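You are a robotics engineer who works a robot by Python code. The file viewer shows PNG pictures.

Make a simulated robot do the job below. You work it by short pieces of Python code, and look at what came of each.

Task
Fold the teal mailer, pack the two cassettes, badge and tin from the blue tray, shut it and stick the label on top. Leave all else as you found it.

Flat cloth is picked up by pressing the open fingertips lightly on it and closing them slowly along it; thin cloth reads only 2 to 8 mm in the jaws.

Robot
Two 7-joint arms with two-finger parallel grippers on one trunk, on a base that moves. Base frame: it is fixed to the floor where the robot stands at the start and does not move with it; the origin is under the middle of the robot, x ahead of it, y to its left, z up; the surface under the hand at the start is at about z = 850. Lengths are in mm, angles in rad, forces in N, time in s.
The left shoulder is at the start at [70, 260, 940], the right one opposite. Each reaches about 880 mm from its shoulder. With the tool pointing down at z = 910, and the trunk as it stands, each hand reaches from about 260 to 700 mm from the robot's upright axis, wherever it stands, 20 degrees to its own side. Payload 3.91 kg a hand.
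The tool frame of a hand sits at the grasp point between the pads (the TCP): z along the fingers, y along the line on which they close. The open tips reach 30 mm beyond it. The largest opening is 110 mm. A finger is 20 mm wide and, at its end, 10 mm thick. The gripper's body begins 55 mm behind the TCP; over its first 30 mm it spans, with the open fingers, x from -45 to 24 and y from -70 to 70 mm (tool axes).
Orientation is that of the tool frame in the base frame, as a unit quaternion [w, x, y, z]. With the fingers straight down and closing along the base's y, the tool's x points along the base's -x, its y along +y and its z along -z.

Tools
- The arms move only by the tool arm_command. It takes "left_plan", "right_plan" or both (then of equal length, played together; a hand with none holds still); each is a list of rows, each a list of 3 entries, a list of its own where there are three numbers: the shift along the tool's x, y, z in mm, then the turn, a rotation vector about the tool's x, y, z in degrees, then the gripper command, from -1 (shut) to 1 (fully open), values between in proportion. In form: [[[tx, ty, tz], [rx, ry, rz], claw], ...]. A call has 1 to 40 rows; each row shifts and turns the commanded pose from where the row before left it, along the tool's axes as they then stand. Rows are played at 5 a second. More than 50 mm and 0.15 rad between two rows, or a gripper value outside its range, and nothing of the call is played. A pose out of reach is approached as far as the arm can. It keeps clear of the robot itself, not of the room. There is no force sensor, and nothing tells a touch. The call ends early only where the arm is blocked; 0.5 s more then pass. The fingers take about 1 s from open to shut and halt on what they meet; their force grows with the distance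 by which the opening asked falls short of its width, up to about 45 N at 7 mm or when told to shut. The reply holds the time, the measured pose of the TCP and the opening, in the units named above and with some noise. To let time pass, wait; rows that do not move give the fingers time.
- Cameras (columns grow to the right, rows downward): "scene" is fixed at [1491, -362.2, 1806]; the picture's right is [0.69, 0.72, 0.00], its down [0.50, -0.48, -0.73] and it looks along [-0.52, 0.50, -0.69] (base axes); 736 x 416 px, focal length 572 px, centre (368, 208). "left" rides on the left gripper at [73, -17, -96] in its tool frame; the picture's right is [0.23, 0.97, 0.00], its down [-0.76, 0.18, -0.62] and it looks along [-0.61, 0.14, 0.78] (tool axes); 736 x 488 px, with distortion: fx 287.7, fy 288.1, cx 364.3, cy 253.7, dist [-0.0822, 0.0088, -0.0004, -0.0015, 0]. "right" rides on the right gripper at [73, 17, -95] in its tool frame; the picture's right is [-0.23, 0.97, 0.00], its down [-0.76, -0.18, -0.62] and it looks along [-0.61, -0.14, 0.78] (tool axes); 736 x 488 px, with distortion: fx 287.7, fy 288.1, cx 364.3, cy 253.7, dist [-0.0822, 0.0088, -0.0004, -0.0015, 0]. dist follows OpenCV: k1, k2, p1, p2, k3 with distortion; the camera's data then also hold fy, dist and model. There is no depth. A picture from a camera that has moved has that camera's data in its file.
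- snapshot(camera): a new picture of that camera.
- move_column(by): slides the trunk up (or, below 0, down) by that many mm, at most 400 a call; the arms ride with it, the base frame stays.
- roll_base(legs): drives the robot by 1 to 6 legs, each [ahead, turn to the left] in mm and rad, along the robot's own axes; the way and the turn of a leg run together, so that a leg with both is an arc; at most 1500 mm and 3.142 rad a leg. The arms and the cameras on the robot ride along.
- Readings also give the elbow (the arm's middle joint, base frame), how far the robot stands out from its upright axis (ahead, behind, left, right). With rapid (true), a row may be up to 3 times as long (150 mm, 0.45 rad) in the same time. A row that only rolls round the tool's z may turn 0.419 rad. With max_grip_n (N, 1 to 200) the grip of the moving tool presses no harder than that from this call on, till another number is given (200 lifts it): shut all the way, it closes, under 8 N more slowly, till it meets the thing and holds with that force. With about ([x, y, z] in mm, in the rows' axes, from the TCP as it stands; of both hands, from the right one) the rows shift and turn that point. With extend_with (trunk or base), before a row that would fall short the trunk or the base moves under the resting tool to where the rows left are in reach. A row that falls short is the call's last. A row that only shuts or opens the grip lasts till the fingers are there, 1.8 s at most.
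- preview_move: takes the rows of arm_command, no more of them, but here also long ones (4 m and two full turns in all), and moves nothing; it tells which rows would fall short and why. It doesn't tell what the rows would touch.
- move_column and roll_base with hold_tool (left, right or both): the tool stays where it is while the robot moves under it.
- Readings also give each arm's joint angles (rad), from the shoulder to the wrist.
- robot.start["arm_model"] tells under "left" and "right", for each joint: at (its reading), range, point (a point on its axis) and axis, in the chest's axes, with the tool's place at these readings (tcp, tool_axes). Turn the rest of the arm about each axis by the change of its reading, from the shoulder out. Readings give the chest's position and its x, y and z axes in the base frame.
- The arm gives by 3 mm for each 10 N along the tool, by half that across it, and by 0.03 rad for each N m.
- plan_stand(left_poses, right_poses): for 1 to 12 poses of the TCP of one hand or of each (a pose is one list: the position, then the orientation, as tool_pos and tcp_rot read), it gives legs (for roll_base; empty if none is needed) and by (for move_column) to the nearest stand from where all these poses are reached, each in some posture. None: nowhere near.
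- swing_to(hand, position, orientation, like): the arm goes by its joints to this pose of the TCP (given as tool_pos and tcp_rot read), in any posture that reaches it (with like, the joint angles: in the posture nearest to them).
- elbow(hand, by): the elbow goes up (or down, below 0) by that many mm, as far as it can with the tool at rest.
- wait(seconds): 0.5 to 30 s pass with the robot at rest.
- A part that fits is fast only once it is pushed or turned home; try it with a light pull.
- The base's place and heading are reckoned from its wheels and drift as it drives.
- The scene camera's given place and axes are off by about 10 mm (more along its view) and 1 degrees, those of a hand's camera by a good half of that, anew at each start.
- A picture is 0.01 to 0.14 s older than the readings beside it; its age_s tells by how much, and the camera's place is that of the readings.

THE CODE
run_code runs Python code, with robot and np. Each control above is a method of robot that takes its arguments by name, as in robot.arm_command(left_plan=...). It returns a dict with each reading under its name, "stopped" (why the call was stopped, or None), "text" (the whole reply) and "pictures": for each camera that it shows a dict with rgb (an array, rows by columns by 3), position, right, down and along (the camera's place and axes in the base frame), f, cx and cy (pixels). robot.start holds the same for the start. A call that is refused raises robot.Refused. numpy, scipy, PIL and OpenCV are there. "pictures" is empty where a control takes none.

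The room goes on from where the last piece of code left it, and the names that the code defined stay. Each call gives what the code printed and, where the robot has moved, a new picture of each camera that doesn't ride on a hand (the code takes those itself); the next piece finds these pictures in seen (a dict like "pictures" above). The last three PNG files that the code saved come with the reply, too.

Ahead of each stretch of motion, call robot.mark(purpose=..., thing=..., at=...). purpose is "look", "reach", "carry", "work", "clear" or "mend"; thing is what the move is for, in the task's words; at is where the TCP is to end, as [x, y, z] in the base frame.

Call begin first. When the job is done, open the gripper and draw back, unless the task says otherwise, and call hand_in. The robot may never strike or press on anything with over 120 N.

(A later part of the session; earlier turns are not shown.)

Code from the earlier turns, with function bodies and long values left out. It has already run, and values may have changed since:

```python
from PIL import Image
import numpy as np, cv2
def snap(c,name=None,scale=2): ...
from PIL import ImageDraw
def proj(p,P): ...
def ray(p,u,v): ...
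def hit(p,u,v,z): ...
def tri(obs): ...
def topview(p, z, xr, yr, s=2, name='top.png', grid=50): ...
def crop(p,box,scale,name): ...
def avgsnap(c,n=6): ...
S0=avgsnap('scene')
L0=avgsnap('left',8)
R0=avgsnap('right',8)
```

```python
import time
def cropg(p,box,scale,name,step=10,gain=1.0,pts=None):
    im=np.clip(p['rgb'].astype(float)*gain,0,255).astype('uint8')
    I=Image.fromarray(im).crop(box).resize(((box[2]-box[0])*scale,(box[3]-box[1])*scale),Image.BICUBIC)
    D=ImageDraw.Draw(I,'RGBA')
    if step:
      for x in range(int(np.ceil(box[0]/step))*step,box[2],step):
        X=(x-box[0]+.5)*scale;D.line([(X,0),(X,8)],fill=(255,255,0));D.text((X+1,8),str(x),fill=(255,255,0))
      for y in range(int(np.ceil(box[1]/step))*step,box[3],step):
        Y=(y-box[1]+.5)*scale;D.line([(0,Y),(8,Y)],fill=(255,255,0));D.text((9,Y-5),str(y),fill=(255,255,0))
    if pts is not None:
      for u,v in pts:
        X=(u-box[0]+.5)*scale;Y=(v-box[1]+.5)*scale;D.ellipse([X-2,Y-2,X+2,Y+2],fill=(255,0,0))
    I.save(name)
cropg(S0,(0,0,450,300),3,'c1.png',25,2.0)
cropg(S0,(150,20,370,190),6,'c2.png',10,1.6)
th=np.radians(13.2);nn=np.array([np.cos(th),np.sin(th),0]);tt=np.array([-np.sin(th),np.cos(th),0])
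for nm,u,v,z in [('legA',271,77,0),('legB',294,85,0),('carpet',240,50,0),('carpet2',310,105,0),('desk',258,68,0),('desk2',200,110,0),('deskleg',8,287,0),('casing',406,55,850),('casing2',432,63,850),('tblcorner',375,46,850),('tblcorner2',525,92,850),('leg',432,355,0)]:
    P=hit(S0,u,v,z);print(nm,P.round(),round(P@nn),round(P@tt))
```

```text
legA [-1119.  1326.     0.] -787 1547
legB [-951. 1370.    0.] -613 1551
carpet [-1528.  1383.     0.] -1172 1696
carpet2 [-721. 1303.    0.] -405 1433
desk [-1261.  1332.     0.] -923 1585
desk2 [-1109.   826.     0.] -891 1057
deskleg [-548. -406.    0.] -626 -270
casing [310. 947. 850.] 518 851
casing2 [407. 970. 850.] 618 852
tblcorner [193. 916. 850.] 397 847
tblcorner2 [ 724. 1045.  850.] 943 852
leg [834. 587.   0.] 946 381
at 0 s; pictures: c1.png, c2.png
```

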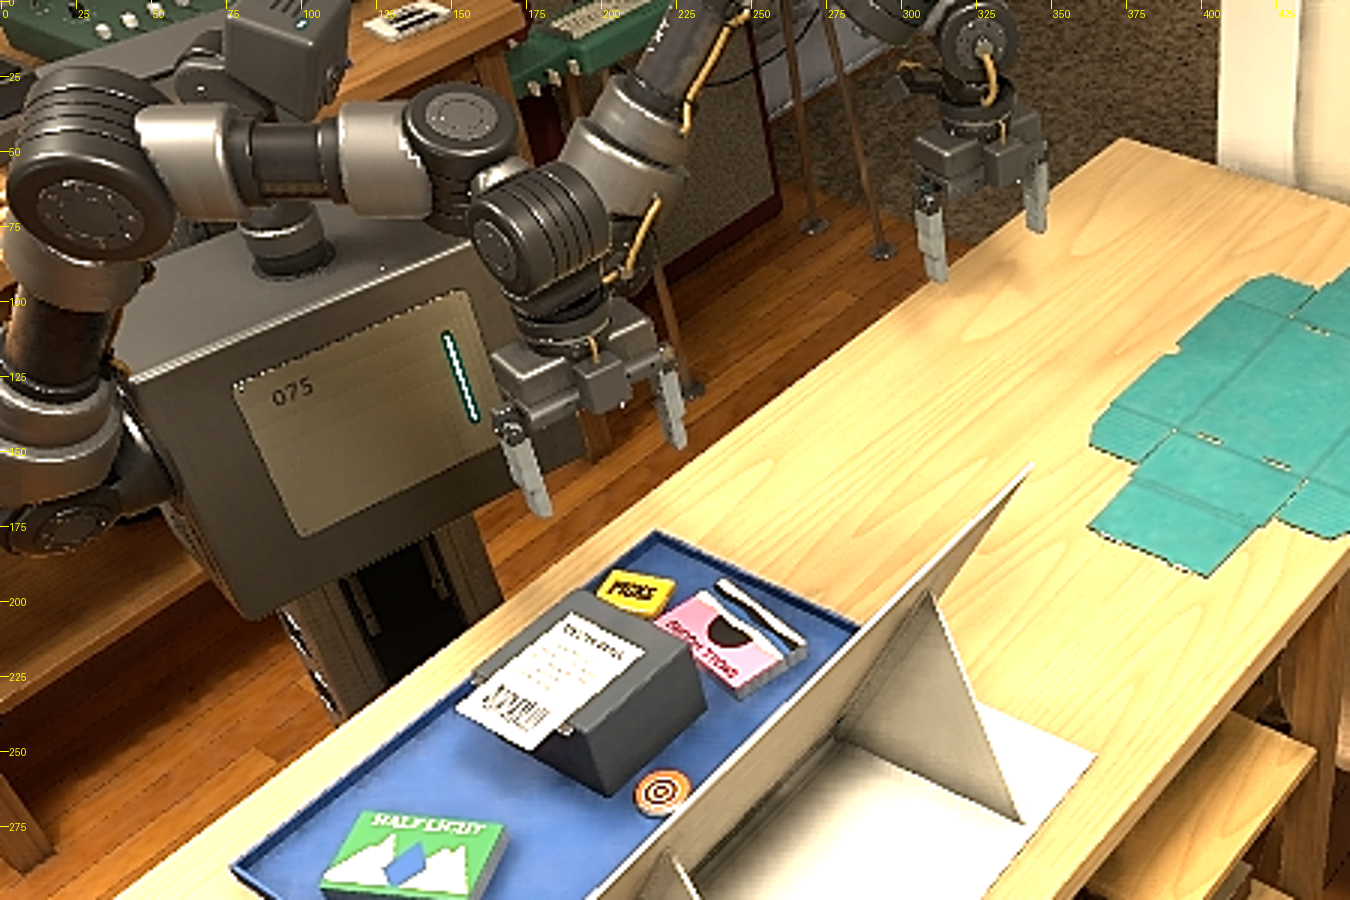

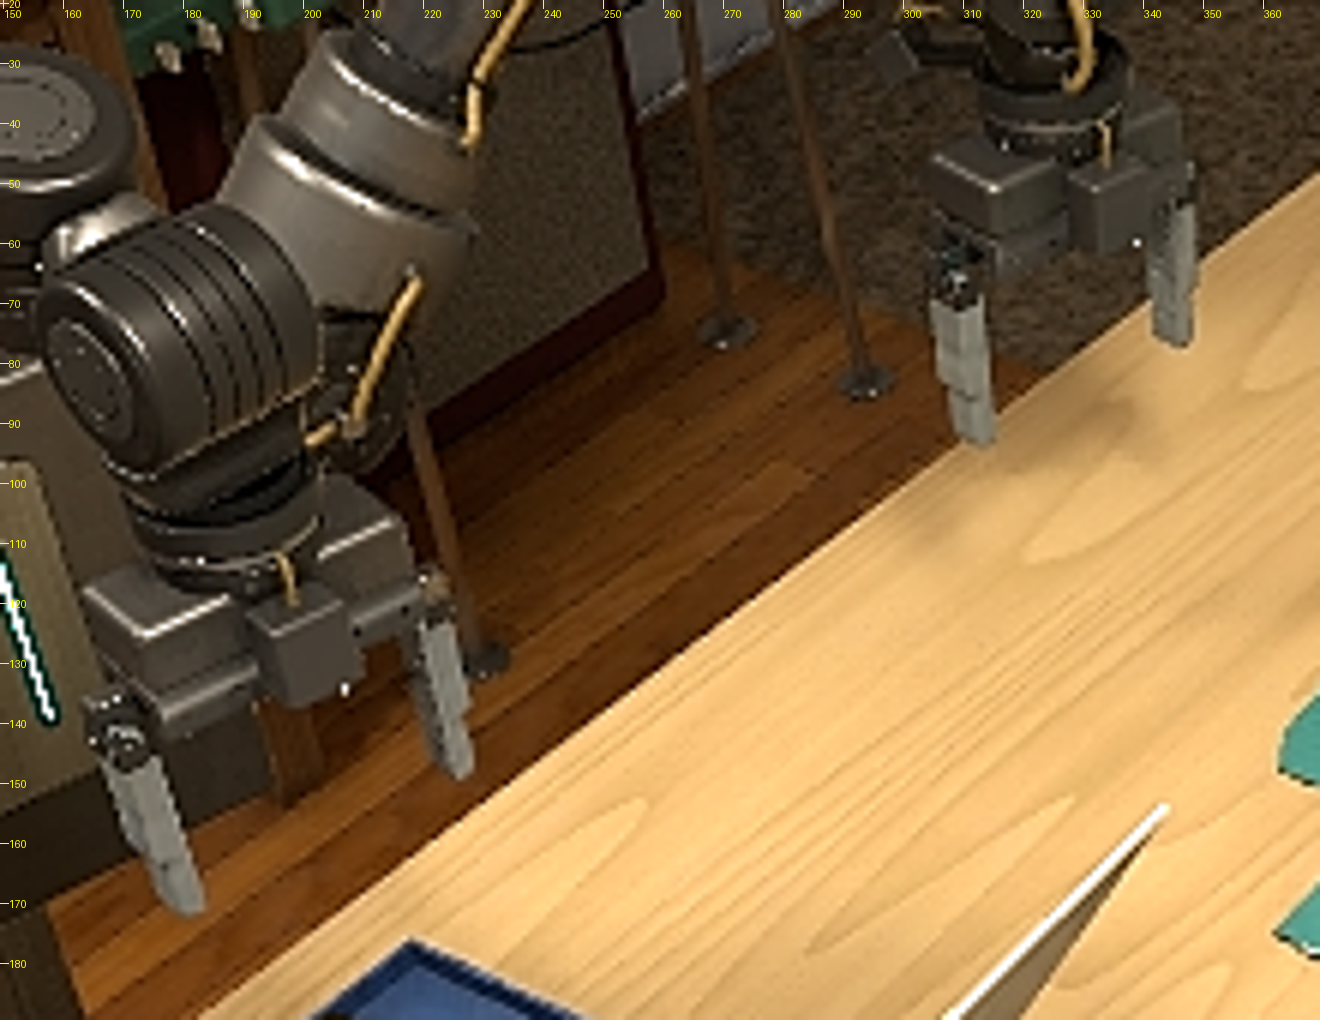

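```python
from scipy.spatial.transform import Rotation as Rot, Slerp
from scipy.optimize import least_squares
def q2R(q): return Rot.from_quat([q[1],q[2],q[3],q[0]]).as_matrix()
def R2q(R): x,y,z,w=Rot.from_matrix(R).as_quat();return [w,x,y,z]
def Rx(a): return Rot.from_euler('x',a,degrees=True).as_matrix()
def Ry(a): return Rot.from_euler('y',a,degrees=True).as_matrix()
def Rz(a): return Rot.from_euler('z',a,degrees=True).as_matrix()
RD=np.diag([-1.,1,-1])
def ori(pitch=0,lean=0,spin=0,yaw=0):
    # pitch: fingers point forward; lean: fingers point to the left; spin about own axis (as seen from above, ccw)
    return Rz(yaw)@Rx(lean)@Ry(-pitch)@Rz(spin)@RD
AM=robot.start['arm_model']
def fk(h,q,full=False):
    m=AM[h];R=np.eye(3);t=np.zeros(3);pts=[]
    for i in range(7):
        a=np.array(m['axis'][i]);a=a/np.linalg.norm(a);p=np.array(m['point'][i])
        pts.append(R@p+t)
        Ri=Rot.from_rotvec(a*(q[i]-m['at'][i])).as_matrix()
        t=R@(p-Ri@p)+t;R=R@Ri
    P=R@np.array(m['tcp'])+t;RR=R@np.array(m['tool_axes']).T
    return (P,RR,pts) if full else (P,RR)
def ik(h,P,R,q0=None,w=0.3):
    m=AM[h];lo,hi=np.array(m['range']).T
    q0=np.clip(np.array(m['at'] if q0 is None else q0),lo+1e-3,hi-1e-3)
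    mid=(lo+hi)/2;hw=(hi-lo)/2
    def f(q):
        p,r=fk(h,q);return np.r_[p-P,200*Rot.from_matrix(r@R.T).as_rotvec(),w*((q-mid)/hw)**3]
    s=least_squares(f,q0,bounds=(lo,hi),max_nfev=80)
    return s.x,np.linalg.norm(s.fun[:6]),np.min(np.minimum(s.x-lo,hi-s.x))
tests={'L drag':('left',[760,200,872],ori(35)),
'L hold':('left',[500,130,880],ori(0)),
'L hold20':('left',[490,130,880],ori(20)),
'R front under':('right',[350,10,858],ori(40)),
'R front push':('right',[450,10,915],ori(40)),
'R dust':('right',[705,-20,880],ori(0)),
'R dust grip':('right',[705,-70,880],ori(0,55)),
'R dust up':('right',[560,-70,990],Ry(-85)@ori(0,90)),
'R side':('right',[495,-125,880],ori(0)),
'R sidewall':('right',[495,-20,910],ori(0)),
'L side':('left',[495,305,880],ori(0)),
'R hold':('right',[495,50,880],ori(0)),
'R green':('right',[540,-650,870],ori(0,0,-50)),
}
for H in (940,1040,1140,1240):
    print('H',H)
    for k,(h,P,R) in tests.items():
        q,e,mg=ik(h,np.array(P)-[0,0,H],R)
        print('  %-14s err %.1f margin %.2f'%(k,e,mg),q.round(2),(fk(h,q,True)[2][3]+[0,0,H]).round())
```

```text
H 940
  L drag         err 64.9 margin 0.00 [-1.15  2.57  1.26  1.49 -0.9  -0.13  2.45] [ 378.  441. 1067.]
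  L hold         err 60.5 margin 0.00 [-1.09  2.57  1.55  1.94 -1.4   0.43  3.  ] [ 367.  440. 1094.]
  L hold20       err 54.3 margin 0.00 [-1.1   2.57  1.62  2.08 -1.43  0.19  3.  ] [ 366.  440. 1094.]
  R front under  err 0.0 margin 0.11 [ 2.62 -0.3  -1.72  2.39 -1.15  0.05 -2.04] [ 250. -121. 1244.]
  R front push   err 0.0 margin 0.29 [ 2.56 -0.11 -1.88  2.1  -1.14  0.09 -2.52] [ 282. -188. 1246.]
  R dust         err 59.9 margin 0.00 [ 2.19 -0.18 -2.57  0.97 -0.49  1.   -3.  ] [ 386. -177. 1132.]
  R dust grip    err 0.0 margin 0.13 [ 1.92  0.26 -2.43  0.93  0.42  1.02 -2.73] [ 426. -338. 1046.]
  R dust up      err 95.8 margin 0.00 [ 1.49  0.11 -1.16  0.48  1.47  2.01 -3.  ] [ 449. -274.  922.]
  R side         err 0.0 margin 0.00 [ 2.59  0.06 -2.55  1.85 -0.49  0.78 -3.  ] [ 291. -264. 1248.]
  R sidewall     err 0.0 margin 0.00 [ 2.49 -0.06 -2.24  1.6  -0.8   0.89 -3.  ] [ 314. -213. 1227.]
  L side         err 0.0 margin 0.00 [-0.67  2.57  0.82  1.87 -1.18  0.63  2.7 ] [ 292.  447. 1184.]
  R hold         err 0.0 margin 0.08 [ 2.41 -0.22 -2.21  1.47 -0.77  0.89 -2.92] [ 326. -154. 1199.]
  R green        err 125.2 margin 0.00 [ 2.5   0.93 -2.57  1.53 -1.31  0.2  -3.  ] [ 234. -555. 1115.]
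H 1040
  L drag         err 77.4 margin 0.00 [-1.15  2.57  0.96  1.58 -0.62 -0.16  2.53] [ 380.  445. 1159.]
  L hold         err 59.5 margin 0.00 [-1.15  2.57  1.32  2.   -1.17  0.29  3.  ] [ 378.  441. 1169.]
  L hold20       err 57.7 margin 0.00 [-1.15  2.57  1.33  2.14 -1.16 -0.01  3.  ] [ 378.  441. 1169.]
  R front under  err 13.6 margin 0.00 [ 2.17 -0.4  -1.78  2.42 -1.47 -0.18 -1.9 ] [ 350.  -85. 1226.]
  R front push   err 0.0 margin 0.16 [ 2.36 -0.24 -1.97  2.17 -1.17 -0.16 -2.35] [ 332. -142. 1288.]
  R dust         err 56.3 margin 0.00 [ 2.05 -0.19 -2.57  1.01 -0.52  0.83 -3.  ] [ 409. -172. 1187.]
  R dust grip    err 0.0 margin 0.09 [ 1.78  0.25 -2.47  0.93  0.44  0.93 -2.85] [ 439. -334. 1092.]
  R dust up      err 156.5 margin 0.00 [ 2.18 -0.14 -2.57  2.36 -1.47 -2.01 -1.95] [ 390. -192. 1232.]
  R side         err 0.0 margin 0.00 [ 2.36  0.09 -2.48  1.91 -0.59  0.51 -3.  ] [ 355. -275. 1291.]
  R sidewall     err 0.0 margin 0.02 [ 2.25 -0.03 -2.15  1.69 -0.89  0.61 -2.98] [ 373. -223. 1265.]
  L side         err 0.0 margin 0.05 [-0.87  2.52  0.81  1.95 -1.08  0.4   2.79] [ 329.  462. 1230.]
  R hold         err 0.0 margin 0.07 [ 2.18 -0.21 -2.15  1.53 -0.87  0.62 -2.93] [ 378. -157. 1236.]
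  R green        err 112.7 margin 0.00 [ 2.29  0.96 -2.57  1.51 -1.19  0.14 -3.  ] [ 262. -560. 1173.]
H 1140
  L drag         err 114.1 margin 0.00 [-1.15  2.57  0.72  1.66 -0.37 -0.2   2.56] [ 379.  449. 1253.]
  L hold         err 78.4 margin 0.00 [-1.15  2.57  0.98  2.06 -0.83  0.11  3.  ] [ 380.  444. 1259.]
  L hold20       err 71.0 margin 0.00 [-1.15  2.57  0.95  2.22 -0.78 -0.26  3.  ] [ 380.  445. 1258.]
  R front under  err 34.3 margin 0.00 [ 1.86 -0.4  -2.01  2.3  -1.47 -0.46 -1.98] [ 397.  -87. 1224.]
  R front push   err 0.0 margin 0.05 [ 2.1  -0.36 -2.11  2.14 -1.25 -0.39 -2.24] [ 377. -103. 1299.]
  R dust         err 60.0 margin 0.00 [ 1.88 -0.2  -2.57  1.   -0.53  0.66 -3.  ] [ 427. -169. 1229.]
  R dust grip    err 0.0 margin 0.04 [ 1.57  0.19 -2.53  0.75  0.55  0.91 -2.86] [ 445. -315. 1114.]
  R dust up      err 164.2 margin 0.00 [ 1.96 -0.13 -2.57  2.3  -1.47 -2.01 -2.14] [ 425. -195. 1256.]
  R side         err 0.0 margin 0.00 [ 2.14  0.05 -2.53  1.9  -0.56  0.3  -3.  ] [ 403. -263. 1323.]
  R sidewall     err 0.0 margin 0.02 [ 2.03 -0.04 -2.15  1.7  -0.92  0.38 -2.98] [ 416. -220. 1291.]
  L side         err 0.0 margin 0.04 [-1.09  2.52  0.77  1.94 -0.97  0.19  2.8 ] [ 365.  461. 1270.]
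  R hold         err 0.0 margin 0.04 [ 1.95 -0.22 -2.16  1.5  -0.92  0.41 -2.96] [ 414. -152. 1258.]
  R green        err 104.5 margin 0.00 [ 2.04  0.94 -2.57  1.42 -1.01  0.12 -3.  ] [ 293. -556. 1225.]
H 1240
  L drag         err 171.4 margin 0.00 [-1.15  2.57  0.55  1.72 -0.21 -0.21  2.56] [ 379.  452. 1349.]
  L hold         err 121.6 margin 0.00 [-1.15  2.57  0.69  2.09 -0.52 -0.03  2.93] [ 379.  449. 1352.]
  L hold20       err 114.9 margin 0.00 [-1.15  2.57  0.64  2.21 -0.44 -0.34  2.86] [ 379.  451. 1351.]
  R front under  err 36.5 margin 0.00 [ 1.54 -0.4  -2.23  2.09 -1.47 -0.72 -2.09] [ 408.  -90. 1211.]
  R front push   err 0.0 margin 0.00 [ 1.77 -0.4  -2.24  1.99 -1.34 -0.6  -2.24] [ 406.  -92. 1290.]
  R dust         err 71.2 margin 0.00 [ 1.7  -0.21 -2.57  0.94 -0.54  0.51 -3.  ] [ 437. -166. 1261.]
  R dust grip    err 0.1 margin 0.00 [ 1.21  0.04 -2.32  0.19  0.46  1.18 -3.  ] [ 418. -254. 1088.]
  R dust up      err 179.1 margin 0.00 [ 1.73 -0.12 -2.57  2.18 -1.47 -2.01 -2.28] [ 443. -198. 1273.]
  R side         err 7.1 margin 0.00 [ 1.9   0.01 -2.57  1.8  -0.56  0.13 -3.  ] [ 436. -248. 1339.]
  R sidewall     err 0.0 margin 0.00 [ 1.84 -0.09 -2.27  1.63 -0.83  0.23 -3.  ] [ 436. -202. 1320.]
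  L side         err 31.4 margin 0.00 [-1.15  2.57  0.47  1.94 -0.57  0.04  2.77] [ 378.  454. 1347.]
  R hold         err 0.0 margin 0.00 [ 1.74 -0.27 -2.27  1.4  -0.86  0.28 -3.  ] [ 426. -137. 1282.]
  R green        err 97.2 margin 0.00 [ 1.76  0.88 -2.57  1.23 -0.77  0.19 -3.  ] [ 323. -542. 1262.]
at 0 s; pictures: none, as the robot has not moved
```

```python
def rodr(a,th):
    K=np.array([[0,-a[2],a[1]],[a[2],0,-a[0]],[-a[1],a[0],0]])
    return np.eye(3)+np.sin(th)[:,None,None]*K+(1-np.cos(th))[:,None,None]*(K@K)
def fkb(h,Q):
    m=AM[h];N=len(Q);R=np.tile(np.eye(3),(N,1,1));t=np.zeros((N,3));pts=[];ax=[]
    for i in range(7):
        a=np.array(m['axis'][i]);a=a/np.linalg.norm(a);p=np.array(m['point'][i])
        pts.append(R@p+t);ax.append(R@a)
        Ri=rodr(a,Q[:,i]-m['at'][i])
        t=np.einsum('nij,nj->ni',R,p-Ri@p)+t;R=R@Ri
    P=R@np.array(m['tcp'])+t;RR=R@np.array(m['tool_axes']).T
    return P,RR,np.stack(pts,1),np.stack(ax,1)
rng=np.random.default_rng(0)
def ikb(h,P,R,Q=None,N=300,it=60,mg=0.02,centre=0.0):
    lo,hi=np.array(AM[h]['range']).T;lo=lo+mg;hi=hi-mg
    if Q is None: Q=rng.uniform(lo,hi,(N,7))
    Q=np.clip(np.array(Q,float),lo,hi)
    for k in range(it):
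        p,r,pts,ax=fkb(h,Q)
        e=np.c_[(P-p)/300,Rot.from_matrix(R@r.transpose(0,2,1)).as_rotvec()]
        J=np.concatenate([np.cross(ax,p[:,None]-pts)/300,ax],2).transpose(0,2,1)
        for rep in range(2):
            dq=np.einsum('nji,nj->ni',J,np.linalg.solve(J@J.transpose(0,2,1)+1e-3*np.eye(6),e[...,None])[...,0])
            bl=((Q<=lo+1e-6)&(dq<0))|((Q>=hi-1e-6)&(dq>0))
            if rep==0: J=J*(~bl)[:,None,:]
        s=np.maximum(1,np.abs(dq).max(1)/0.4)[:,None]
        Q=np.clip(Q+dq/s,lo,hi)
    p,r,pts,ax=fkb(h,Q)
    err=np.linalg.norm(np.c_[P-p,300*Rot.from_matrix(R@r.transpose(0,2,1)).as_rotvec()],axis=1)
    lo,hi=np.array(AM[h]['range']).T
    return Q,err,np.minimum(Q-lo,hi-Q).min(1),pts
def families(h,P,R,H=940,pr=True):
    Q,e,mg,pts=ikb(h,np.array(P,float)-[0,0,H],R)
    ok=np.where(e<1)[0];ok=ok[np.argsort(-mg[ok])];out=[]
    for i in ok:
        if all(np.abs(Q[i]-Q[j]).max()>1.3 for j in out): out.append(i)
    if pr:
      for i in out[:4]: print('     mg %.2f'%mg[i],Q[i].round(2),'elbow',(pts[i,3]+[0,0,H]).round())
    return Q[out]
np.set_printoptions(suppress=True,linewidth=160)
for h in ('left','right'):
    P,R,pts=fk(h,np.zeros(7),True);print(h,P.round(),R.round(2),np.round(pts), fkb(h,np.zeros((1,7)))[3].round(2))
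for H in (940,1140):
    print('H',H)
    for k,(h,P,R) in tests.items():
        print('  ',k);families(h,P,R,H)
```

```text
left [  70.  260. -878.] [[-1. -0.  0.]
 [-0.  1.  0.]
 [-0.  0. -1.]] [[  70.  188.    0.]
 [  70.  260.    0.]
 [  70.  260. -113.]
 [ 101.  260. -378.]
 [  70.  260. -610.]
 [  70.  260. -688.]
 [  70.  260. -743.]] [[[ 0. -1. -0.]
  [ 1. -0.  0.]
  [-0. -0.  1.]
  [ 0. -1. -0.]
  [ 1.  0.  0.]
  [ 0. -1. -0.]
  [-0. -0.  1.]]]
right [  70. -260. -878.] [[-1.  0.  0.]
 [ 0.  1.  0.]
 [-0.  0. -1.]] [[  70. -188.    0.]
 [  70. -260.   -0.]
 [  70. -260. -114.]
 [ 101. -260. -378.]
 [  70. -260. -610.]
 [  70. -260. -688.]
 [  70. -260. -743.]] [[[ 0. -1. -0.]
  [-1. -0. -0.]
  [ 0.  0. -1.]
  [-0. -1. -0.]
  [-1. -0. -0.]
  [ 0. -1. -0.]
  [ 0.  0. -1.]]]
H 940
   L drag
     mg 0.45 [ 2.05  0.25 -2.11  1.13 -1.    0.12  2.52] elbow [ 408.  327. 1099.]
     mg 0.19 [ 1.15 -0.06 -0.09  1.28 -0.01 -1.82  0.12] elbow [427. 235. 814.]
     mg 0.14 [ 1.3  -0.03 -0.49  1.01  1.29 -1.86 -0.87] elbow [442. 233. 867.]
     mg 0.14 [ 1.3  -0.11  0.32  1.   -1.32 -1.87  1.12] elbow [442. 228. 869.]
   L hold
     mg 0.03 [ 2.18  0.3  -1.8   1.73 -1.44  0.56  2.97] elbow [ 379.  343. 1145.]
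   L hold20
     mg 0.10 [ 2.65  0.12 -2.43  2.11 -0.62  0.31 -2.9 ] elbow [ 270.  287. 1262.]
   R front under
     mg 0.10 [ 2.65 -0.3  -1.74  2.39 -1.12  0.05 -2.04] elbow [ 242. -120. 1248.]
   R front push
     mg 0.28 [ 2.57 -0.12 -1.89  2.1  -1.12  0.09 -2.52] elbow [ 279. -187. 1248.]
   R dust
     mg 0.04 [ 1.68 -0.36  0.05  0.18 -0.02 -1.86  0.38] elbow [ 419. -129. 1011.]
   R dust grip
     mg 0.49 [ 1.79  0.25 -1.71  0.75 -0.93  0.98  2.51] elbow [ 436. -323. 1017.]
     mg 0.18 [ 1.92  0.27 -2.38  0.95  0.31  1.03 -2.82] elbow [ 425. -342. 1047.]
     mg 0.09 [ 1.51 -0.11  1.29  0.22 -1.31 -1.92  1.26] elbow [ 449. -249.  925.]
     mg 0.07 [ 1.7  -0.17  0.81  0.1   1.3  -1.73 -1.08] elbow [ 441. -220. 1011.]
   R dust up
     mg 0.80 [ 1.3   0.65 -0.85  1.72 -0.66  0.53  1.5 ] elbow [ 380. -470.  875.]
     mg 0.33 [ 2.02  0.66 -2.24  1.72  0.6   0.54  2.  ] elbow [ 360. -474. 1059.]
     mg 0.06 [-1.09  2.5   0.83  1.71  0.68  0.53  2.03] elbow [ 361. -467. 1069.]
   R side
   R sidewall
     mg 0.14 [ 2.58 -0.13 -2.43  1.64 -0.47  0.94 -2.85] elbow [ 288. -192. 1243.]
   L side
     mg 0.26 [ 2.45  0.58 -2.3   1.86 -1.21  0.63  2.7 ] elbow [ 294.  449. 1181.]
     mg 0.07 [-0.8   2.5   1.05  1.84 -1.4   0.57  2.65] elbow [ 309.  465. 1152.]
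     mg 0.03 [ 2.48 -0.37  2.34  1.89  0.97  0.68 -2.97] elbow [ 308.  144. 1212.]
   R hold
     mg 0.13 [ 2.5  -0.27 -2.39  1.51 -0.44  0.94 -2.75] elbow [ 302. -138. 1214.]
   R green
     mg 0.25 [ 2.24  0.52  2.31  0.87  1.    1.12 -2.2 ] elbow [ 332. -468. 1120.]
     mg 0.04 [-1.    2.52 -0.81  0.58  1.39  1.15 -1.81] elbow [ 330. -499. 1080.]
     mg 0.04 [-0.9   2.52  0.06  0.78 -1.17  1.11  2.41] elbow [ 332. -479. 1107.]
H 1140
   L drag
     mg 0.59 [ 1.65  0.31 -1.96  1.14 -0.87 -0.24  2.41] elbow [ 439.  349. 1158.]
     mg 0.51 [ 0.94  0.11 -0.22  1.13 -0.9  -1.35  1.06] elbow [392. 294. 942.]
     mg 0.32 [ 0.83 -0.09 -0.16  1.23  0.41 -1.45 -0.24] elbow [369. 223. 910.]
   L hold
   L hold20
     mg 0.15 [ 2.11  0.1  -2.41  2.14 -0.76 -0.23 -2.85] elbow [ 407.  275. 1314.]
   R front under
   R front push
     mg 0.08 [ 2.03 -0.32 -2.05  2.13 -1.35 -0.4  -2.25] elbow [ 390. -115. 1283.]
   R dust
     mg 0.10 [ 1.37 -0.3  -0.06  0.19 -0.49 -1.58  0.8 ] elbow [ 430. -146. 1099.]
   R dust grip
     mg 0.61 [ 1.46  0.21 -1.72  0.64 -0.78  0.89  2.33] elbow [ 444. -309. 1094.]
     mg 0.29 [ 1.17 -0.12  1.01  0.33 -1.06 -1.6   0.78] elbow [ 426. -243. 1009.]
     mg 0.17 [ 1.33 -0.23  0.92  0.34  1.05 -1.6  -1.11] elbow [ 438. -199. 1071.]
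     mg 0.08 [ 1.57  0.2  -2.48  0.78  0.48  0.91 -2.92] elbow [ 444. -319. 1116.]
   R dust up
     mg 0.88 [ 0.97  0.65 -0.96  1.63 -0.58  0.59  1.1 ] elbow [ 342. -468.  975.]
     mg 0.27 [ 1.63  0.61 -2.29  1.62  0.7   0.57  1.67] elbow [ 394. -458. 1137.]
   R side
   R sidewall
     mg 0.15 [ 2.17 -0.15 -2.41  1.73 -0.58  0.46 -2.85] elbow [ 389. -183. 1330.]
   L side
     mg 0.25 [ 1.91  0.7  -2.11  1.93 -1.19  0.14  2.75] elbow [ 364.  484. 1227.]
     mg 0.04 [-1.11  2.51  0.81  1.94 -1.    0.18  2.79] elbow [ 365.  466. 1263.]
   R hold
     mg 0.11 [ 2.01 -0.26 -2.27  1.53 -0.76  0.46 -2.89] elbow [ 403. -140. 1276.]
   R green
     mg 0.35 [ 1.81  0.49  2.22  0.91  1.05  0.62 -2.19] elbow [ 388. -460. 1199.]
     mg 0.16 [ 1.83  0.88 -2.41  0.83 -1.19  0.54  2.44] elbow [ 325. -538. 1185.]
     mg 0.05 [-1.1   2.51 -0.3   1.13  0.02  0.82 -2.95] elbow [ 350. -492. 1249.]
     mg 0.05 [-1.11  2.39  0.06  1.08 -0.53  0.78  2.95] elbow [ 332. -517. 1237.]
at 0 s; pictures: none, as the robot has not moved
```

```python
def bestmg(h,P,R,H,j7=None,N=40):
    lo,hi=np.array(AM[h]['range']).T
    Q0=np.array([2.2,0.3,-2.0,1.5,-0.8,0.4,0])+rng.normal(0,1,(N,7))*[.4,.3,.4,.4,.5,.5,0]
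    Q0[:,6]=rng.uniform(-3,3,N) if j7 is None else j7
    Q,e,mg,pts=ikb(h,np.array(P,float)-[0,0,H],R,Q0,it=30,mg=0.0)
    ok=(e<1)&(Q[:,2]<0)
    if j7 is not None: ok&=np.abs(Q[:,6]-j7)<2.0
    if not ok.any(): return -1,None
    i=np.where(ok)[0][np.argmax(mg[ok])];return mg[i],Q[i]
ys=[-50,0,50,100,150,200,250,300,350]
for H in (880,940,1040,1140):
  for nm,R,j7 in [('spin0 p0 +',ori(0),2.5),('spin0 p0 -',ori(0),-2.5),('spin0 p20 +',ori(20),2.5),('spin0 p20 -',ori(20),-2.5),('spin180',ori(0,0,180),0),('spin180 p20',ori(20,0,180),0),('cam outer',ori(0,-20,-90),-1.8),('cam inner',ori(0,-20,90),1.5)]:
    print(H,'%-12s'%nm,' '.join('%5.2f'%bestmg('left',[500,y,880],R,H,j7)[0] for y in ys))
```

```text
880 spin0 p0 +    0.08  0.06  0.06  0.08  0.12  0.18  0.26  0.21  0.15
880 spin0 p0 -    0.13  0.14  0.09  0.01 -1.00 -1.00 -1.00 -1.00 -1.00
880 spin0 p20 +  -1.00 -1.00 -1.00 -1.00 -1.00 -1.00  0.07  0.18  0.26
880 spin0 p20 -   0.18  0.21  0.17  0.10  0.01 -1.00 -1.00 -1.00 -1.00
880 spin180       0.18  0.31  0.41  0.40  0.36  0.32  0.27  0.21  0.15
880 spin180 p20   0.26  0.38  0.44  0.43  0.39  0.39  0.33  0.29  0.26
880 cam outer    -1.00 -1.00 -1.00 -1.00 -1.00 -1.00 -1.00 -1.00 -1.00
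880 cam inner    -1.00 -1.00 -1.00 -1.00 -1.00 -1.00 -1.00 -1.00 -1.00
940 spin0 p0 +    0.01 -1.00 -1.00  0.01  0.05  0.11  0.20  0.25  0.20
940 spin0 p0 -    0.15  0.16  0.09  0.04 -1.00 -1.00 -1.00 -1.00 -1.00
940 spin0 p20 +  -1.00 -1.00 -1.00 -1.00 -1.00 -1.00 -1.00  0.12  0.26
940 spin0 p20 -   0.20  0.25  0.17  0.13  0.05 -1.00 -1.00 -1.00 -1.00
940 spin180       0.22  0.34  0.45  0.43  0.39  0.36  0.31  0.26  0.19
940 spin180 p20   0.26  0.37  0.47  0.47  0.43  0.39  0.37  0.32  0.29
940 cam outer    -1.00 -1.00 -1.00 -1.00 -1.00 -1.00 -1.00 -1.00 -1.00
940 cam inner    -1.00 -1.00 -1.00 -1.00 -1.00 -1.00 -1.00 -1.00 -1.00
1040 spin0 p0 +   -1.00 -1.00 -1.00 -1.00 -1.00  0.05  0.14  0.24  0.27
1040 spin0 p0 -    0.14  0.17  0.11  0.05 -1.00 -1.00 -1.00 -1.00 -1.00
1040 spin0 p20 +  -1.00 -1.00 -1.00 -1.00 -1.00 -1.00 -1.00  0.08  0.23
1040 spin0 p20 -   0.20  0.26  0.24  0.17  0.09 -1.00 -1.00 -1.00 -1.00
1040 spin180       0.24  0.36  0.46  0.42  0.42  0.39  0.35  0.30  0.25
1040 spin180 p20   0.24  0.35  0.45  0.43  0.37  0.32  0.30  0.31  0.31
1040 cam outer    -1.00 -1.00 -1.00 -1.00 -1.00 -1.00 -1.00 -1.00 -1.00
1040 cam inner    -1.00 -1.00 -1.00 -1.00 -1.00 -1.00 -1.00 -1.00 -1.00
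1140 spin0 p0 +   -1.00 -1.00 -1.00 -1.00  0.00  0.07  0.15  0.25  0.32
1140 spin0 p0 -    0.12  0.15  0.10  0.04 -1.00 -1.00 -1.00 -1.00 -1.00
1140 spin0 p20 +  -1.00 -1.00 -1.00 -1.00 -1.00 -1.00 -1.00  0.13  0.30
1140 spin0 p20 -   0.19  0.24  0.23  0.17  0.08 -1.00 -1.00 -1.00 -1.00
1140 spin180       0.24  0.35  0.44  0.44  0.43  0.40  0.35  0.34  0.32
1140 spin180 p20   0.22  0.32  0.42  0.42  0.40  0.35  0.34  0.34  0.37
1140 cam outer    -1.00 -1.00 -1.00 -1.00 -1.00 -1.00 -1.00 -1.00 -1.00
1140 cam inner    -1.00 -1.00 -1.00 -1.00 -1.00 -1.00 -1.00 -1.00 -1.00
at 0 s; pictures: none, as the robot has not moved
```

```python
for H in (940,1040):
  for nm,R in [('cam outer l0',ori(0,0,-90)),('cam outer l20',ori(0,-20,-90)),('cam outer l40',ori(0,-40,-90)),('cam inner l0',ori(0,0,90)),('cam inner l20',ori(0,-20,90)),('spin0 l20',ori(0,-20,0)),('spin0 l20p20',ori(20,-20,0)),('spin-30',ori(0,0,-30)),('spin-30 p20',ori(20,0,-30)),('spin-45 p20',ori(20,0,-45)),('spin0 p40',ori(40,0,0))]:
    r=[bestmg('left',[500,y,880],R,H,None,80) for y in ys]
    print(H,'%-13s'%nm,' '.join('%5.2f(%4.1f)'%(a,b[6] if b is not None else 0) for a,b in r))
for x in (300,400,600,700,750):
  for nm,R in [('spin0',ori(0)),('spin180',ori(0,0,180)),('spin180p20',ori(20,0,180)),('outer',ori(0,0,-90))]:
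    r=[bestmg('left',[x,y,880],R,940,None,80) for y in ys]
    print(x,'%-13s'%nm,' '.join('%5.2f(%4.1f)'%(a,b[6] if b is not None else 0) for a,b in r))
```

```text
940 cam outer l0   0.22( 1.5)  0.35( 1.6)  0.45( 1.6)  0.42( 1.5)  0.40( 1.5)  0.36( 1.4)  0.30( 1.3)  0.26( 1.1)  0.21( 1.0)
940 cam outer l20  0.50( 1.7)  0.61( 1.7)  0.61( 1.7)  0.55( 1.6)  0.53( 1.5)  0.49( 1.4)  0.42( 1.2)  0.37( 1.1)  0.29( 0.9)
940 cam outer l40  0.72( 1.7)  0.67( 1.7)  0.62( 1.6)  0.59( 1.5)  0.58( 1.4)  0.60( 1.3)  0.58( 1.2)  0.52( 1.1)  0.42( 0.9)
940 cam inner l0   0.22(-1.6)  0.35(-1.5)  0.45(-1.5)  0.43(-1.6)  0.40(-1.7)  0.35(-1.8)  0.32(-1.9)  0.25(-2.0)  0.20(-2.2)
940 cam inner l20  0.50(-1.4)  0.61(-1.4)  0.61(-1.5)  0.58(-1.6)  0.54(-1.6)  0.47(-1.8)  0.44(-1.9)  0.36(-2.1)  0.30(-2.2)
940 spin0 l20      0.27(-2.7)  0.21(-2.8)  0.15(-2.9)  0.03(-2.9)  0.05( 3.0)  0.14( 2.9)  0.24( 2.8)  0.34( 2.7)  0.30( 2.5)
940 spin0 l20p20   0.36(-2.6)  0.30(-2.7)  0.23(-2.8)  0.14(-2.9)  0.03(-3.0) -1.00( 0.0)  0.04( 3.0)  0.18( 2.8)  0.32( 2.7)
940 spin-30        0.22( 2.6)  0.35( 2.6)  0.37( 2.6)  0.41( 2.6)  0.40( 2.5)  0.35( 2.4)  0.30( 2.3)  0.24( 2.2)  0.19( 2.0)
940 spin-30 p20    0.19( 2.8)  0.18( 2.8)  0.19( 2.8)  0.22( 2.8)  0.28( 2.7)  0.37( 2.6)  0.37( 2.5)  0.34( 2.4)  0.28( 2.2)
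940 spin-45 p20    0.27( 2.6)  0.37( 2.6)  0.40( 2.6)  0.45( 2.5)  0.43( 2.5)  0.39( 2.4)  0.37( 2.3)  0.33( 2.1)  0.27( 2.0)
940 spin0 p40      0.21(-2.7)  0.30(-2.6)  0.36(-2.6)  0.27(-2.7)  0.19(-2.8)  0.12(-2.9) -1.00( 0.0) -1.00( 0.0)  0.13( 2.9)
1040 cam outer l0   0.24( 1.6)  0.36( 1.7)  0.46( 1.7)  0.44( 1.6)  0.42( 1.5)  0.39( 1.4)  0.36( 1.3)  0.31( 1.2)  0.27( 1.1)
1040 cam outer l20  0.50( 1.7)  0.61( 1.7)  0.59( 1.6)  0.59( 1.6)  0.56( 1.5)  0.52( 1.4)  0.48( 1.2)  0.43( 1.1)  0.37( 0.9)
1040 cam outer l40  0.70( 1.6)  0.64( 1.5)  0.59( 1.5)  0.56( 1.4)  0.55( 1.3)  0.57( 1.2)  0.61( 1.1)  0.58( 1.0)  0.48( 0.8)
1040 cam inner l0   0.24(-1.5)  0.36(-1.5)  0.45(-1.5)  0.44(-1.5)  0.41(-1.6)  0.39(-1.7)  0.35(-1.8)  0.31(-1.9)  0.25(-2.1)
1040 cam inner l20  0.50(-1.4)  0.61(-1.5)  0.60(-1.5)  0.59(-1.6)  0.56(-1.7)  0.52(-1.8)  0.44(-1.9)  0.42(-2.1)  0.38(-2.2)
1040 spin0 l20      0.21(-2.8)  0.17(-2.8)  0.10(-2.9)  0.01(-3.0)  0.06( 2.9)  0.15( 2.8)  0.25( 2.8)  0.36( 2.6)  0.38( 2.5)
1040 spin0 l20p20   0.34(-2.7)  0.27(-2.7)  0.20(-2.8)  0.09(-2.9) -1.00( 0.0) -1.00( 0.0)  0.09( 2.9)  0.24( 2.8)  0.39( 2.6)
1040 spin-30        0.24( 2.7)  0.31( 2.7)  0.33( 2.7)  0.35( 2.6)  0.42( 2.6)  0.39( 2.5)  0.34( 2.4)  0.32( 2.3)  0.26( 2.1)
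1040 spin-30 p20    0.12( 2.9)  0.11( 2.9)  0.12( 2.9)  0.16( 2.8)  0.22( 2.8)  0.31( 2.7)  0.30( 2.6)  0.31( 2.4)  0.33( 2.3)
1040 spin-45 p20    0.25( 2.6)  0.32( 2.7)  0.35( 2.7)  0.39( 2.6)  0.37( 2.5)  0.32( 2.4)  0.30( 2.3)  0.31( 2.2)  0.32( 2.0)
1040 spin0 p40      0.14(-2.6)  0.23(-2.5)  0.32(-2.5)  0.23(-2.6)  0.15(-2.6)  0.11(-2.8)  0.07(-2.9) -1.00( 0.0)  0.13( 2.8)
300 spin0          0.31(-2.4)  0.32(-2.4)  0.19(-2.4)  0.10(-2.5)  0.02(-2.6) -1.00( 0.0) -1.00( 0.0) -1.00( 0.0) -1.00( 0.0)
300 spin180        0.31( 0.7)  0.32( 0.7)  0.19( 0.7)  0.10( 0.6)  0.02( 0.5) -1.00( 0.0) -1.00( 0.0) -1.00( 0.0) -1.00( 0.0)
300 spin180p20     0.21( 0.9)  0.17( 0.9)  0.04( 0.9) -1.00( 0.0) -1.00( 0.0) -1.00( 0.0) -1.00( 0.0) -1.00( 0.0) -1.00( 0.0)
300 outer          0.31( 2.3)  0.32( 2.3)  0.19( 2.3)  0.09( 2.2)  0.02( 2.1) -1.00( 0.0) -1.00( 0.0) -1.00( 0.0) -1.00( 0.0)
400 spin0          0.29(-2.7)  0.35(-2.6)  0.31(-2.7)  0.23(-2.8)  0.13(-2.9)  0.01(-3.0) -1.00( 0.0)  0.05( 3.0)  0.22( 2.8)
400 spin180        0.31( 0.4)  0.43( 0.4)  0.48( 0.4)  0.39( 0.3)  0.32( 0.2)  0.28( 0.1)  0.26(-0.0)  0.27(-0.2)  0.21(-0.4)
400 spin180p20     0.26( 0.6)  0.38( 0.6)  0.27( 0.6)  0.17( 0.5)  0.10( 0.4)  0.05( 0.3)  0.03( 0.1)  0.03(-0.0)  0.06(-0.2)
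400 outer          0.31( 1.9)  0.43( 2.0)  0.48( 1.9)  0.39( 1.9)  0.33( 1.8)  0.28( 1.7)  0.26( 1.6)  0.27( 1.4)  0.21( 1.2)
600 spin0          0.00( 3.0)  0.14( 2.8)  0.23( 2.8)  0.28( 2.7)  0.29( 2.7)  0.22( 2.6)  0.24( 2.5)  0.19( 2.4)  0.14( 2.3)
600 spin180        0.01( 0.0)  0.14(-0.2)  0.28(-0.4)  0.30(-0.4)  0.28(-0.5)  0.27(-0.5)  0.24(-0.6)  0.19(-0.8)  0.16(-0.9)
600 spin180p20     0.19(-0.2)  0.32(-0.1)  0.42(-0.1)  0.42(-0.1)  0.41(-0.2)  0.38(-0.3)  0.37(-0.4)  0.34(-0.5)  0.31(-0.6)
600 outer          0.01( 1.6)  0.14( 1.3)  0.28( 1.2)  0.29( 1.2)  0.28( 1.1)  0.27( 1.0)  0.21( 0.9)  0.19( 0.8)  0.15( 0.7)
700 spin0         -1.00( 0.0) -1.00( 0.0) -1.00( 0.0) -1.00( 0.0) -1.00( 0.0) -1.00( 0.0) -1.00( 0.0) -1.00( 0.0) -1.00( 0.0)
700 spin180       -1.00( 0.0) -1.00( 0.0)  0.00( 2.9)  0.00( 2.6)  0.00( 2.3) -1.00( 0.0) -1.00( 0.0) -1.00( 0.0) -1.00( 0.0)
700 spin180p20    -1.00( 0.0)  0.10(-0.3)  0.26(-0.5)  0.35(-0.5)  0.34(-0.5)  0.35(-0.6)  0.35(-0.7)  0.33(-0.8)  0.32(-0.9)
700 outer         -1.00( 0.0) -1.00( 0.0) -1.00( 0.0) -1.00( 0.0) -1.00( 0.0) -1.00( 0.0) -1.00( 0.0) -1.00( 0.0) -1.00( 0.0)
750 spin0         -1.00( 0.0) -1.00( 0.0) -1.00( 0.0) -1.00( 0.0) -1.00( 0.0) -1.00( 0.0) -1.00( 0.0) -1.00( 0.0) -1.00( 0.0)
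750 spin180       -1.00( 0.0) -1.00( 0.0) -1.00( 0.0) -1.00( 0.0) -1.00( 0.0) -1.00( 0.0) -1.00( 0.0) -1.00( 0.0) -1.00( 0.0)
750 spin180p20    -1.00( 0.0)  0.00(-2.2)  0.04( 3.0)  0.08(-0.7)  0.26(-0.8)  0.28(-0.8)  0.30(-0.9)  0.28(-1.0)  0.26(-1.1)
750 outer         -1.00( 0.0) -1.00( 0.0) -1.00( 0.0) -1.00( 0.0) -1.00( 0.0) -1.00( 0.0) -1.00( 0.0) -1.00( 0.0) -1.00( 0.0)
at 0 s; pictures: none, as the robot has not moved
```

```python
cmd={};last=dict(robot.start)
def sync(r,hs=('left','right')):
    for h in hs:
        g=cmd[h][2] if h in cmd else 110
        cmd[h]=(np.array(r[h+'_tool_pos'],float),q2R(r[h+'_tcp_rot']),g)
sync(robot.start)
def seg(a,b,step=35,astep=7.5,n=None):
    P0,R0_,g0=a;P1,R1,g1=b;P1=np.array(P1,float)
    rv=Rot.from_matrix(R0_.T@R1).as_rotvec()
    if n is None: n=max(1,int(np.ceil(max(np.linalg.norm(P1-P0)/step,np.degrees(np.linalg.norm(rv))/astep)-1e-6)))
    return [(P0+(P1-P0)*k/n,R0_@Rot.from_rotvec(rv*k/n).as_matrix(),g0+(g1-g0)*k/n) for k in range(1,n+1)]
def path(h,wps,start=None):
    # wps: (P,R,g[,step or -n]); None keeps the former value
    cur=start or cmd[h];out=[]
    for w in wps:
        b=(cur[0] if w[0] is None else np.array(w[0],float),cur[1] if w[1] is None else w[1],cur[2] if w[2] is None else w[2])
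        st=w[3] if len(w)>3 else 35
        out+=seg(cur,b,n=-st) if st<0 else seg(cur,b,st)
        cur=b
    return out
def rows(start,poses):
    out=[];P,R,_=start
    for P1,R1,g in poses:
        out.append([[float(x) for x in R.T@(P1-P)],[float(x) for x in np.degrees(Rot.from_matrix(R.T@R1).as_rotvec())],float(np.clip(2*g/110-1,-1,1))]);P,R=P1,R1
    return out
def mkplan(L,R):
    n=max(len(L or []),len(R or []));kw={};pp={}
    for h,ps in (('left',L),('right',R)):
        if ps: pp[h]=list(ps)+[ps[-1]]*(n-len(ps))
    return pp,n
def preview(L=None,R=None):
    pp,n=mkplan(L,R)
    if n>40:
        idx=np.unique(np.linspace(0,n-1,40).round().astype(int));pp={h:[p[i] for i in idx] for h,p in pp.items()}
    r=robot.preview_move(**{h+'_plan':rows(cmd[h],p) for h,p in pp.items()});print(r['text']);return r
def status(r):
    for h in ('left','right'):
        P=np.array(r[h+'_tool_pos']);R=q2R(r[h+'_tcp_rot'])
        print(h,P,'err',(P-cmd[h][0]).round(1),'rot',np.degrees(Rot.from_matrix(R@cmd[h][1].T).as_rotvec()).round(1),'open',r[h+'_opening'],'q',np.round(r[h+'_joint angles'],2))
    print('t',r['t'],'stopped',r['stopped'],'chest',r['chest position'])
def go(L=None,R=None,**kw):
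    global last
    pp,n=mkplan(L,R)
    for i in range(0,n,40):
        r=robot.arm_command(**{h+'_plan':rows(cmd[h],p[i:i+40]) for h,p in pp.items()},**kw)
        for h,p in pp.items(): cmd[h]=p[i:i+40][-1]
        last=r
        if r['stopped']:
            print(r['text']);status(r);sync(r,list(pp));return r
    status(r);return r
pR=path('right',[([450,-20,1010],ori(42),110)])
preview(R=pR)
print(families('left',[540,320,990],ori(30)))
```

```text
every row is in reach
     mg 0.25 [ 2.63  0.71 -2.17  1.91 -1.22  0.3   2.71] elbow [ 235.  486. 1197.]
     mg 0.14 [-0.59  2.41  1.1   1.9  -1.32  0.27  2.69] elbow [ 248.  493. 1181.]
[[ 2.62669459  0.70506965 -2.1699643   1.90924831 -1.21773813  0.2980771   2.70725634]
 [-0.5903599   2.40564289  1.10459284  1.89802857 -1.32296151  0.26846469  2.68761666]]
at 0 s; pictures: scene
```

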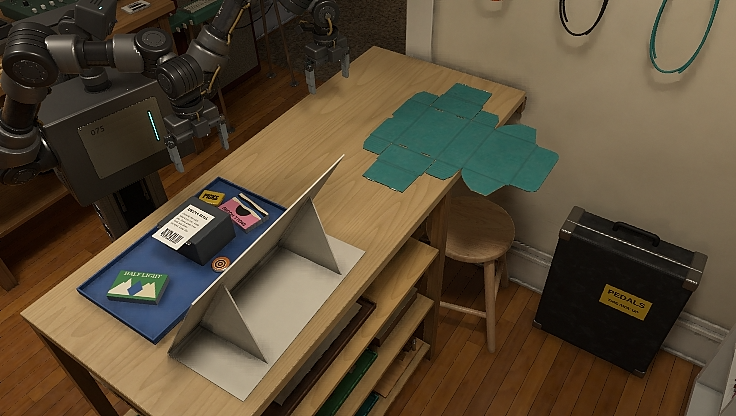

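```python
ST0=dict(robot.start)
robot.mark(purpose='look',thing='folding instruction card',at=[450,-20,1010])
r=go(R=pR)
R1=avgsnap('right',10);S1=avgsnap('scene',6);ST1=dict(r)
cropg(R1,(0,0,736,488),2,'right.png',50,1.2)
```

```text
left [388.8 499.8 988.8] err [ 0.  -0.1  0. ] rot [0. 0. 0.] open 110.1 q [-0.11  2.47  0.21  1.75 -1.37  0.88  2.  ]
right [ 448.7  -18.1 1009.8] err [-1.3  1.9 -0.2] rot [0.3 0.1 0.1] open 110.0 q [ 2.82  0.01 -1.97  2.05 -0.99  0.29 -2.68]
t 1.8 stopped None chest [-0.5, 1.1, 940.0]
at 2 s; pictures: scene, right.png
```

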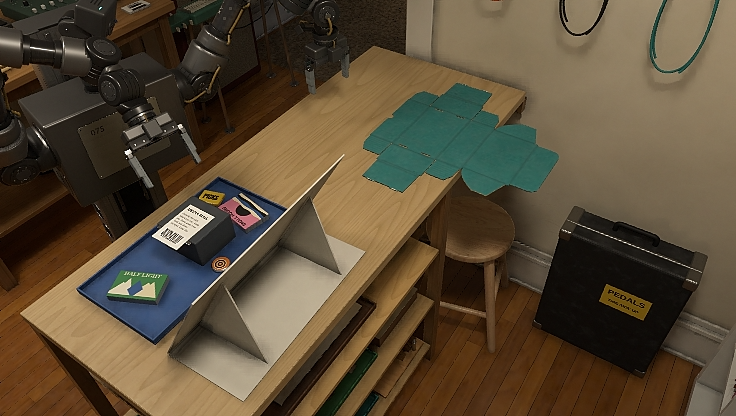

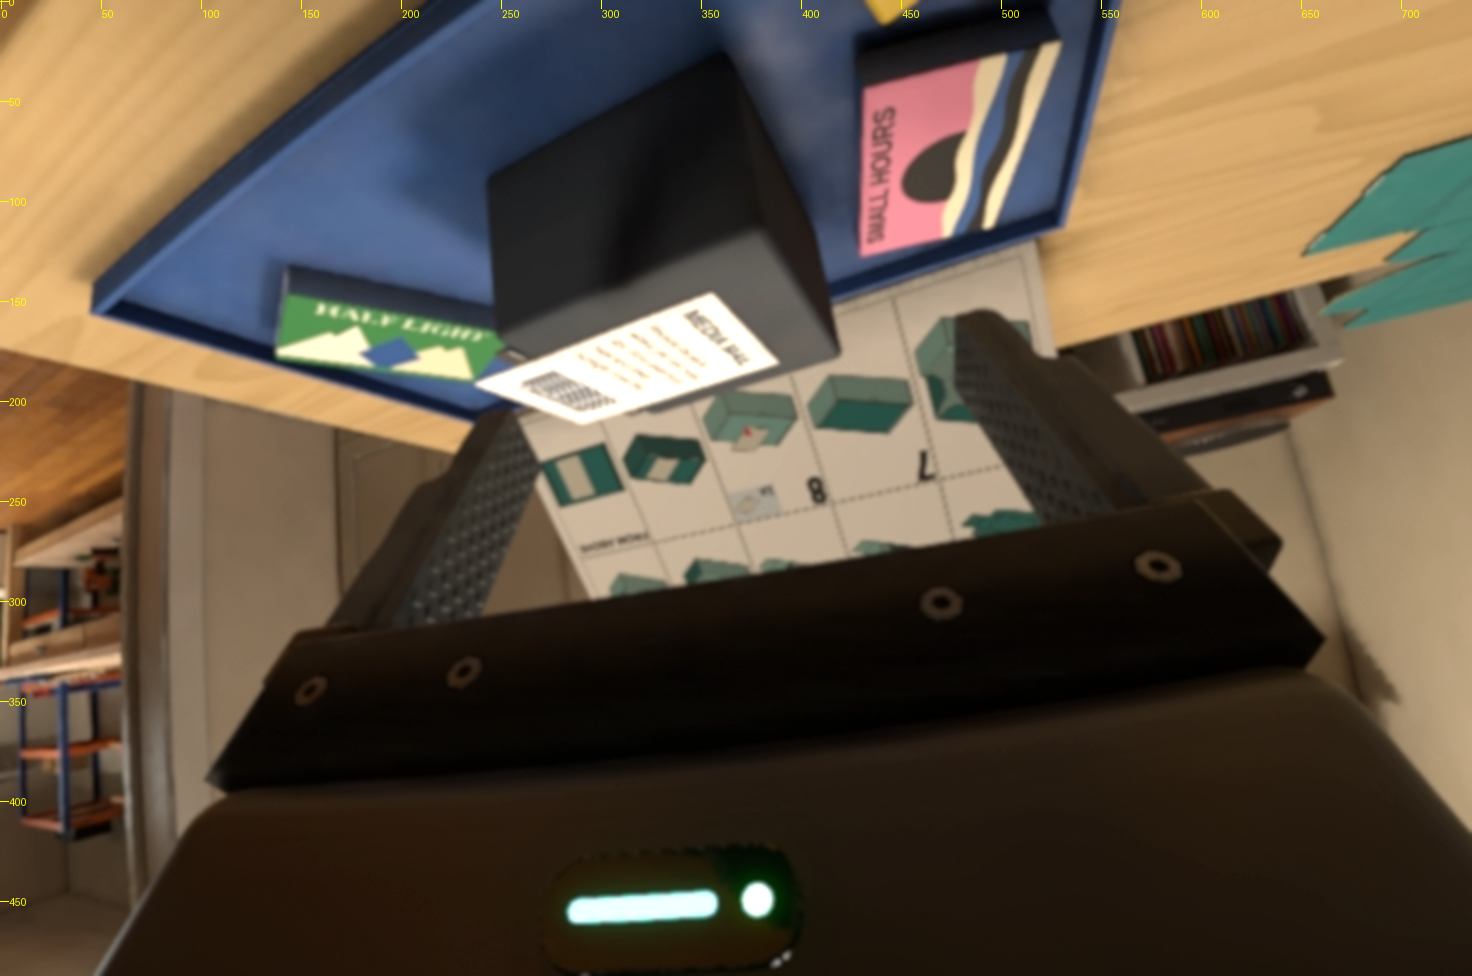

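```python
robot.mark(purpose='look',thing='folding instruction card',at=[600,-20,1130])
pR=path('right',[([600,-20,1130],ori(45,0,0,5),110)])
rr=preview(R=pR)
if 'every row' in rr['text']:
    r=go(R=pR)
    R2=avgsnap('right',12);S2=avgsnap('scene',6);ST2=dict(r)
    cropg(R2,(0,0,736,488),2,'right.png',50,1.2)
```

```text
right hand would fall short: row 6 (row 6: joint 3, 7 at its end (1 is at the shoulder); short by 8.0 mm and 0.0 rad; another posture of the arm reaches the last pose; with extend_with the robot looks for a place from which the rows are in reach)
at 2 s; pictures: scene
```

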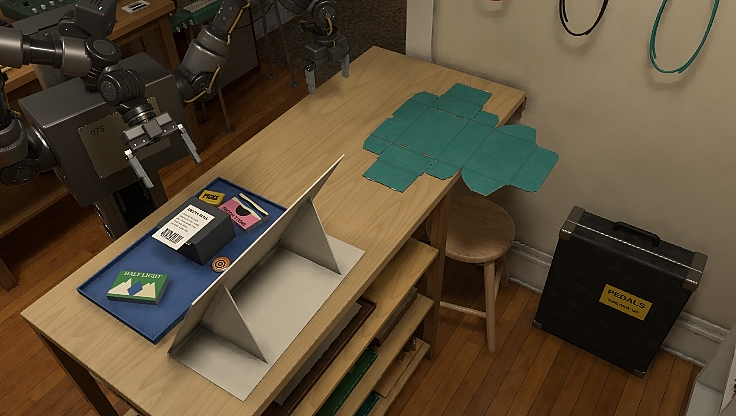

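```python
robot.mark(purpose='look',thing='folding instruction card',at=[560,0,1130])
pR=path('right',[([560,0,1130],ori(48,0,0,0),110)])
rr=preview(R=pR)
if 'every row' in rr['text']:
    r=go(R=pR)
    R2=avgsnap('right',12);S2=avgsnap('scene',6);ST2=dict(r)
    cropg(R2,(0,0,736,488),2,'right.png',50,1.2)
    # rectify the card
    A=np.array([815,216,1108.]);B=np.array([928,-189,1108.]);C=np.array([690,190,850.])
    a,b=np.meshgrid(np.linspace(-.15,1.15,1500),np.linspace(-.15,1.15,1000))
    X=A+a[...,None]*(B-A)+b[...,None]*(C-A)
    uv=proj(R2,X.reshape(-1,3)).reshape(1000,1500,2).astype('float32')
    im=cv2.remap(R2['rgb'],uv[...,0],uv[...,1],cv2.INTER_CUBIC)
    im=cv2.addWeighted(im,2.0,cv2.GaussianBlur(im,(0,0),6),-0.9,0)
    Image.fromarray(im).save('card.png')
```

```text
every row is in reach
left [388.6 499.7 988.9] err [-0.2 -0.2  0.1] rot [0. 0. 0.] open 110.1 q [-0.11  2.47  0.21  1.76 -1.37  0.87  2.  ]
right [ 561.8   -1.8 1130.2] err [ 1.8 -1.8  0.2] rot [0.  0.1 0. ] open 110.0 q [ 2.89 -0.17 -2.35  1.49 -0.74  0.53 -3.02]
t 3.5 stopped None chest [-0.6, 1.0, 940.7]
at 3 s; pictures: scene, right.png, card.png
```

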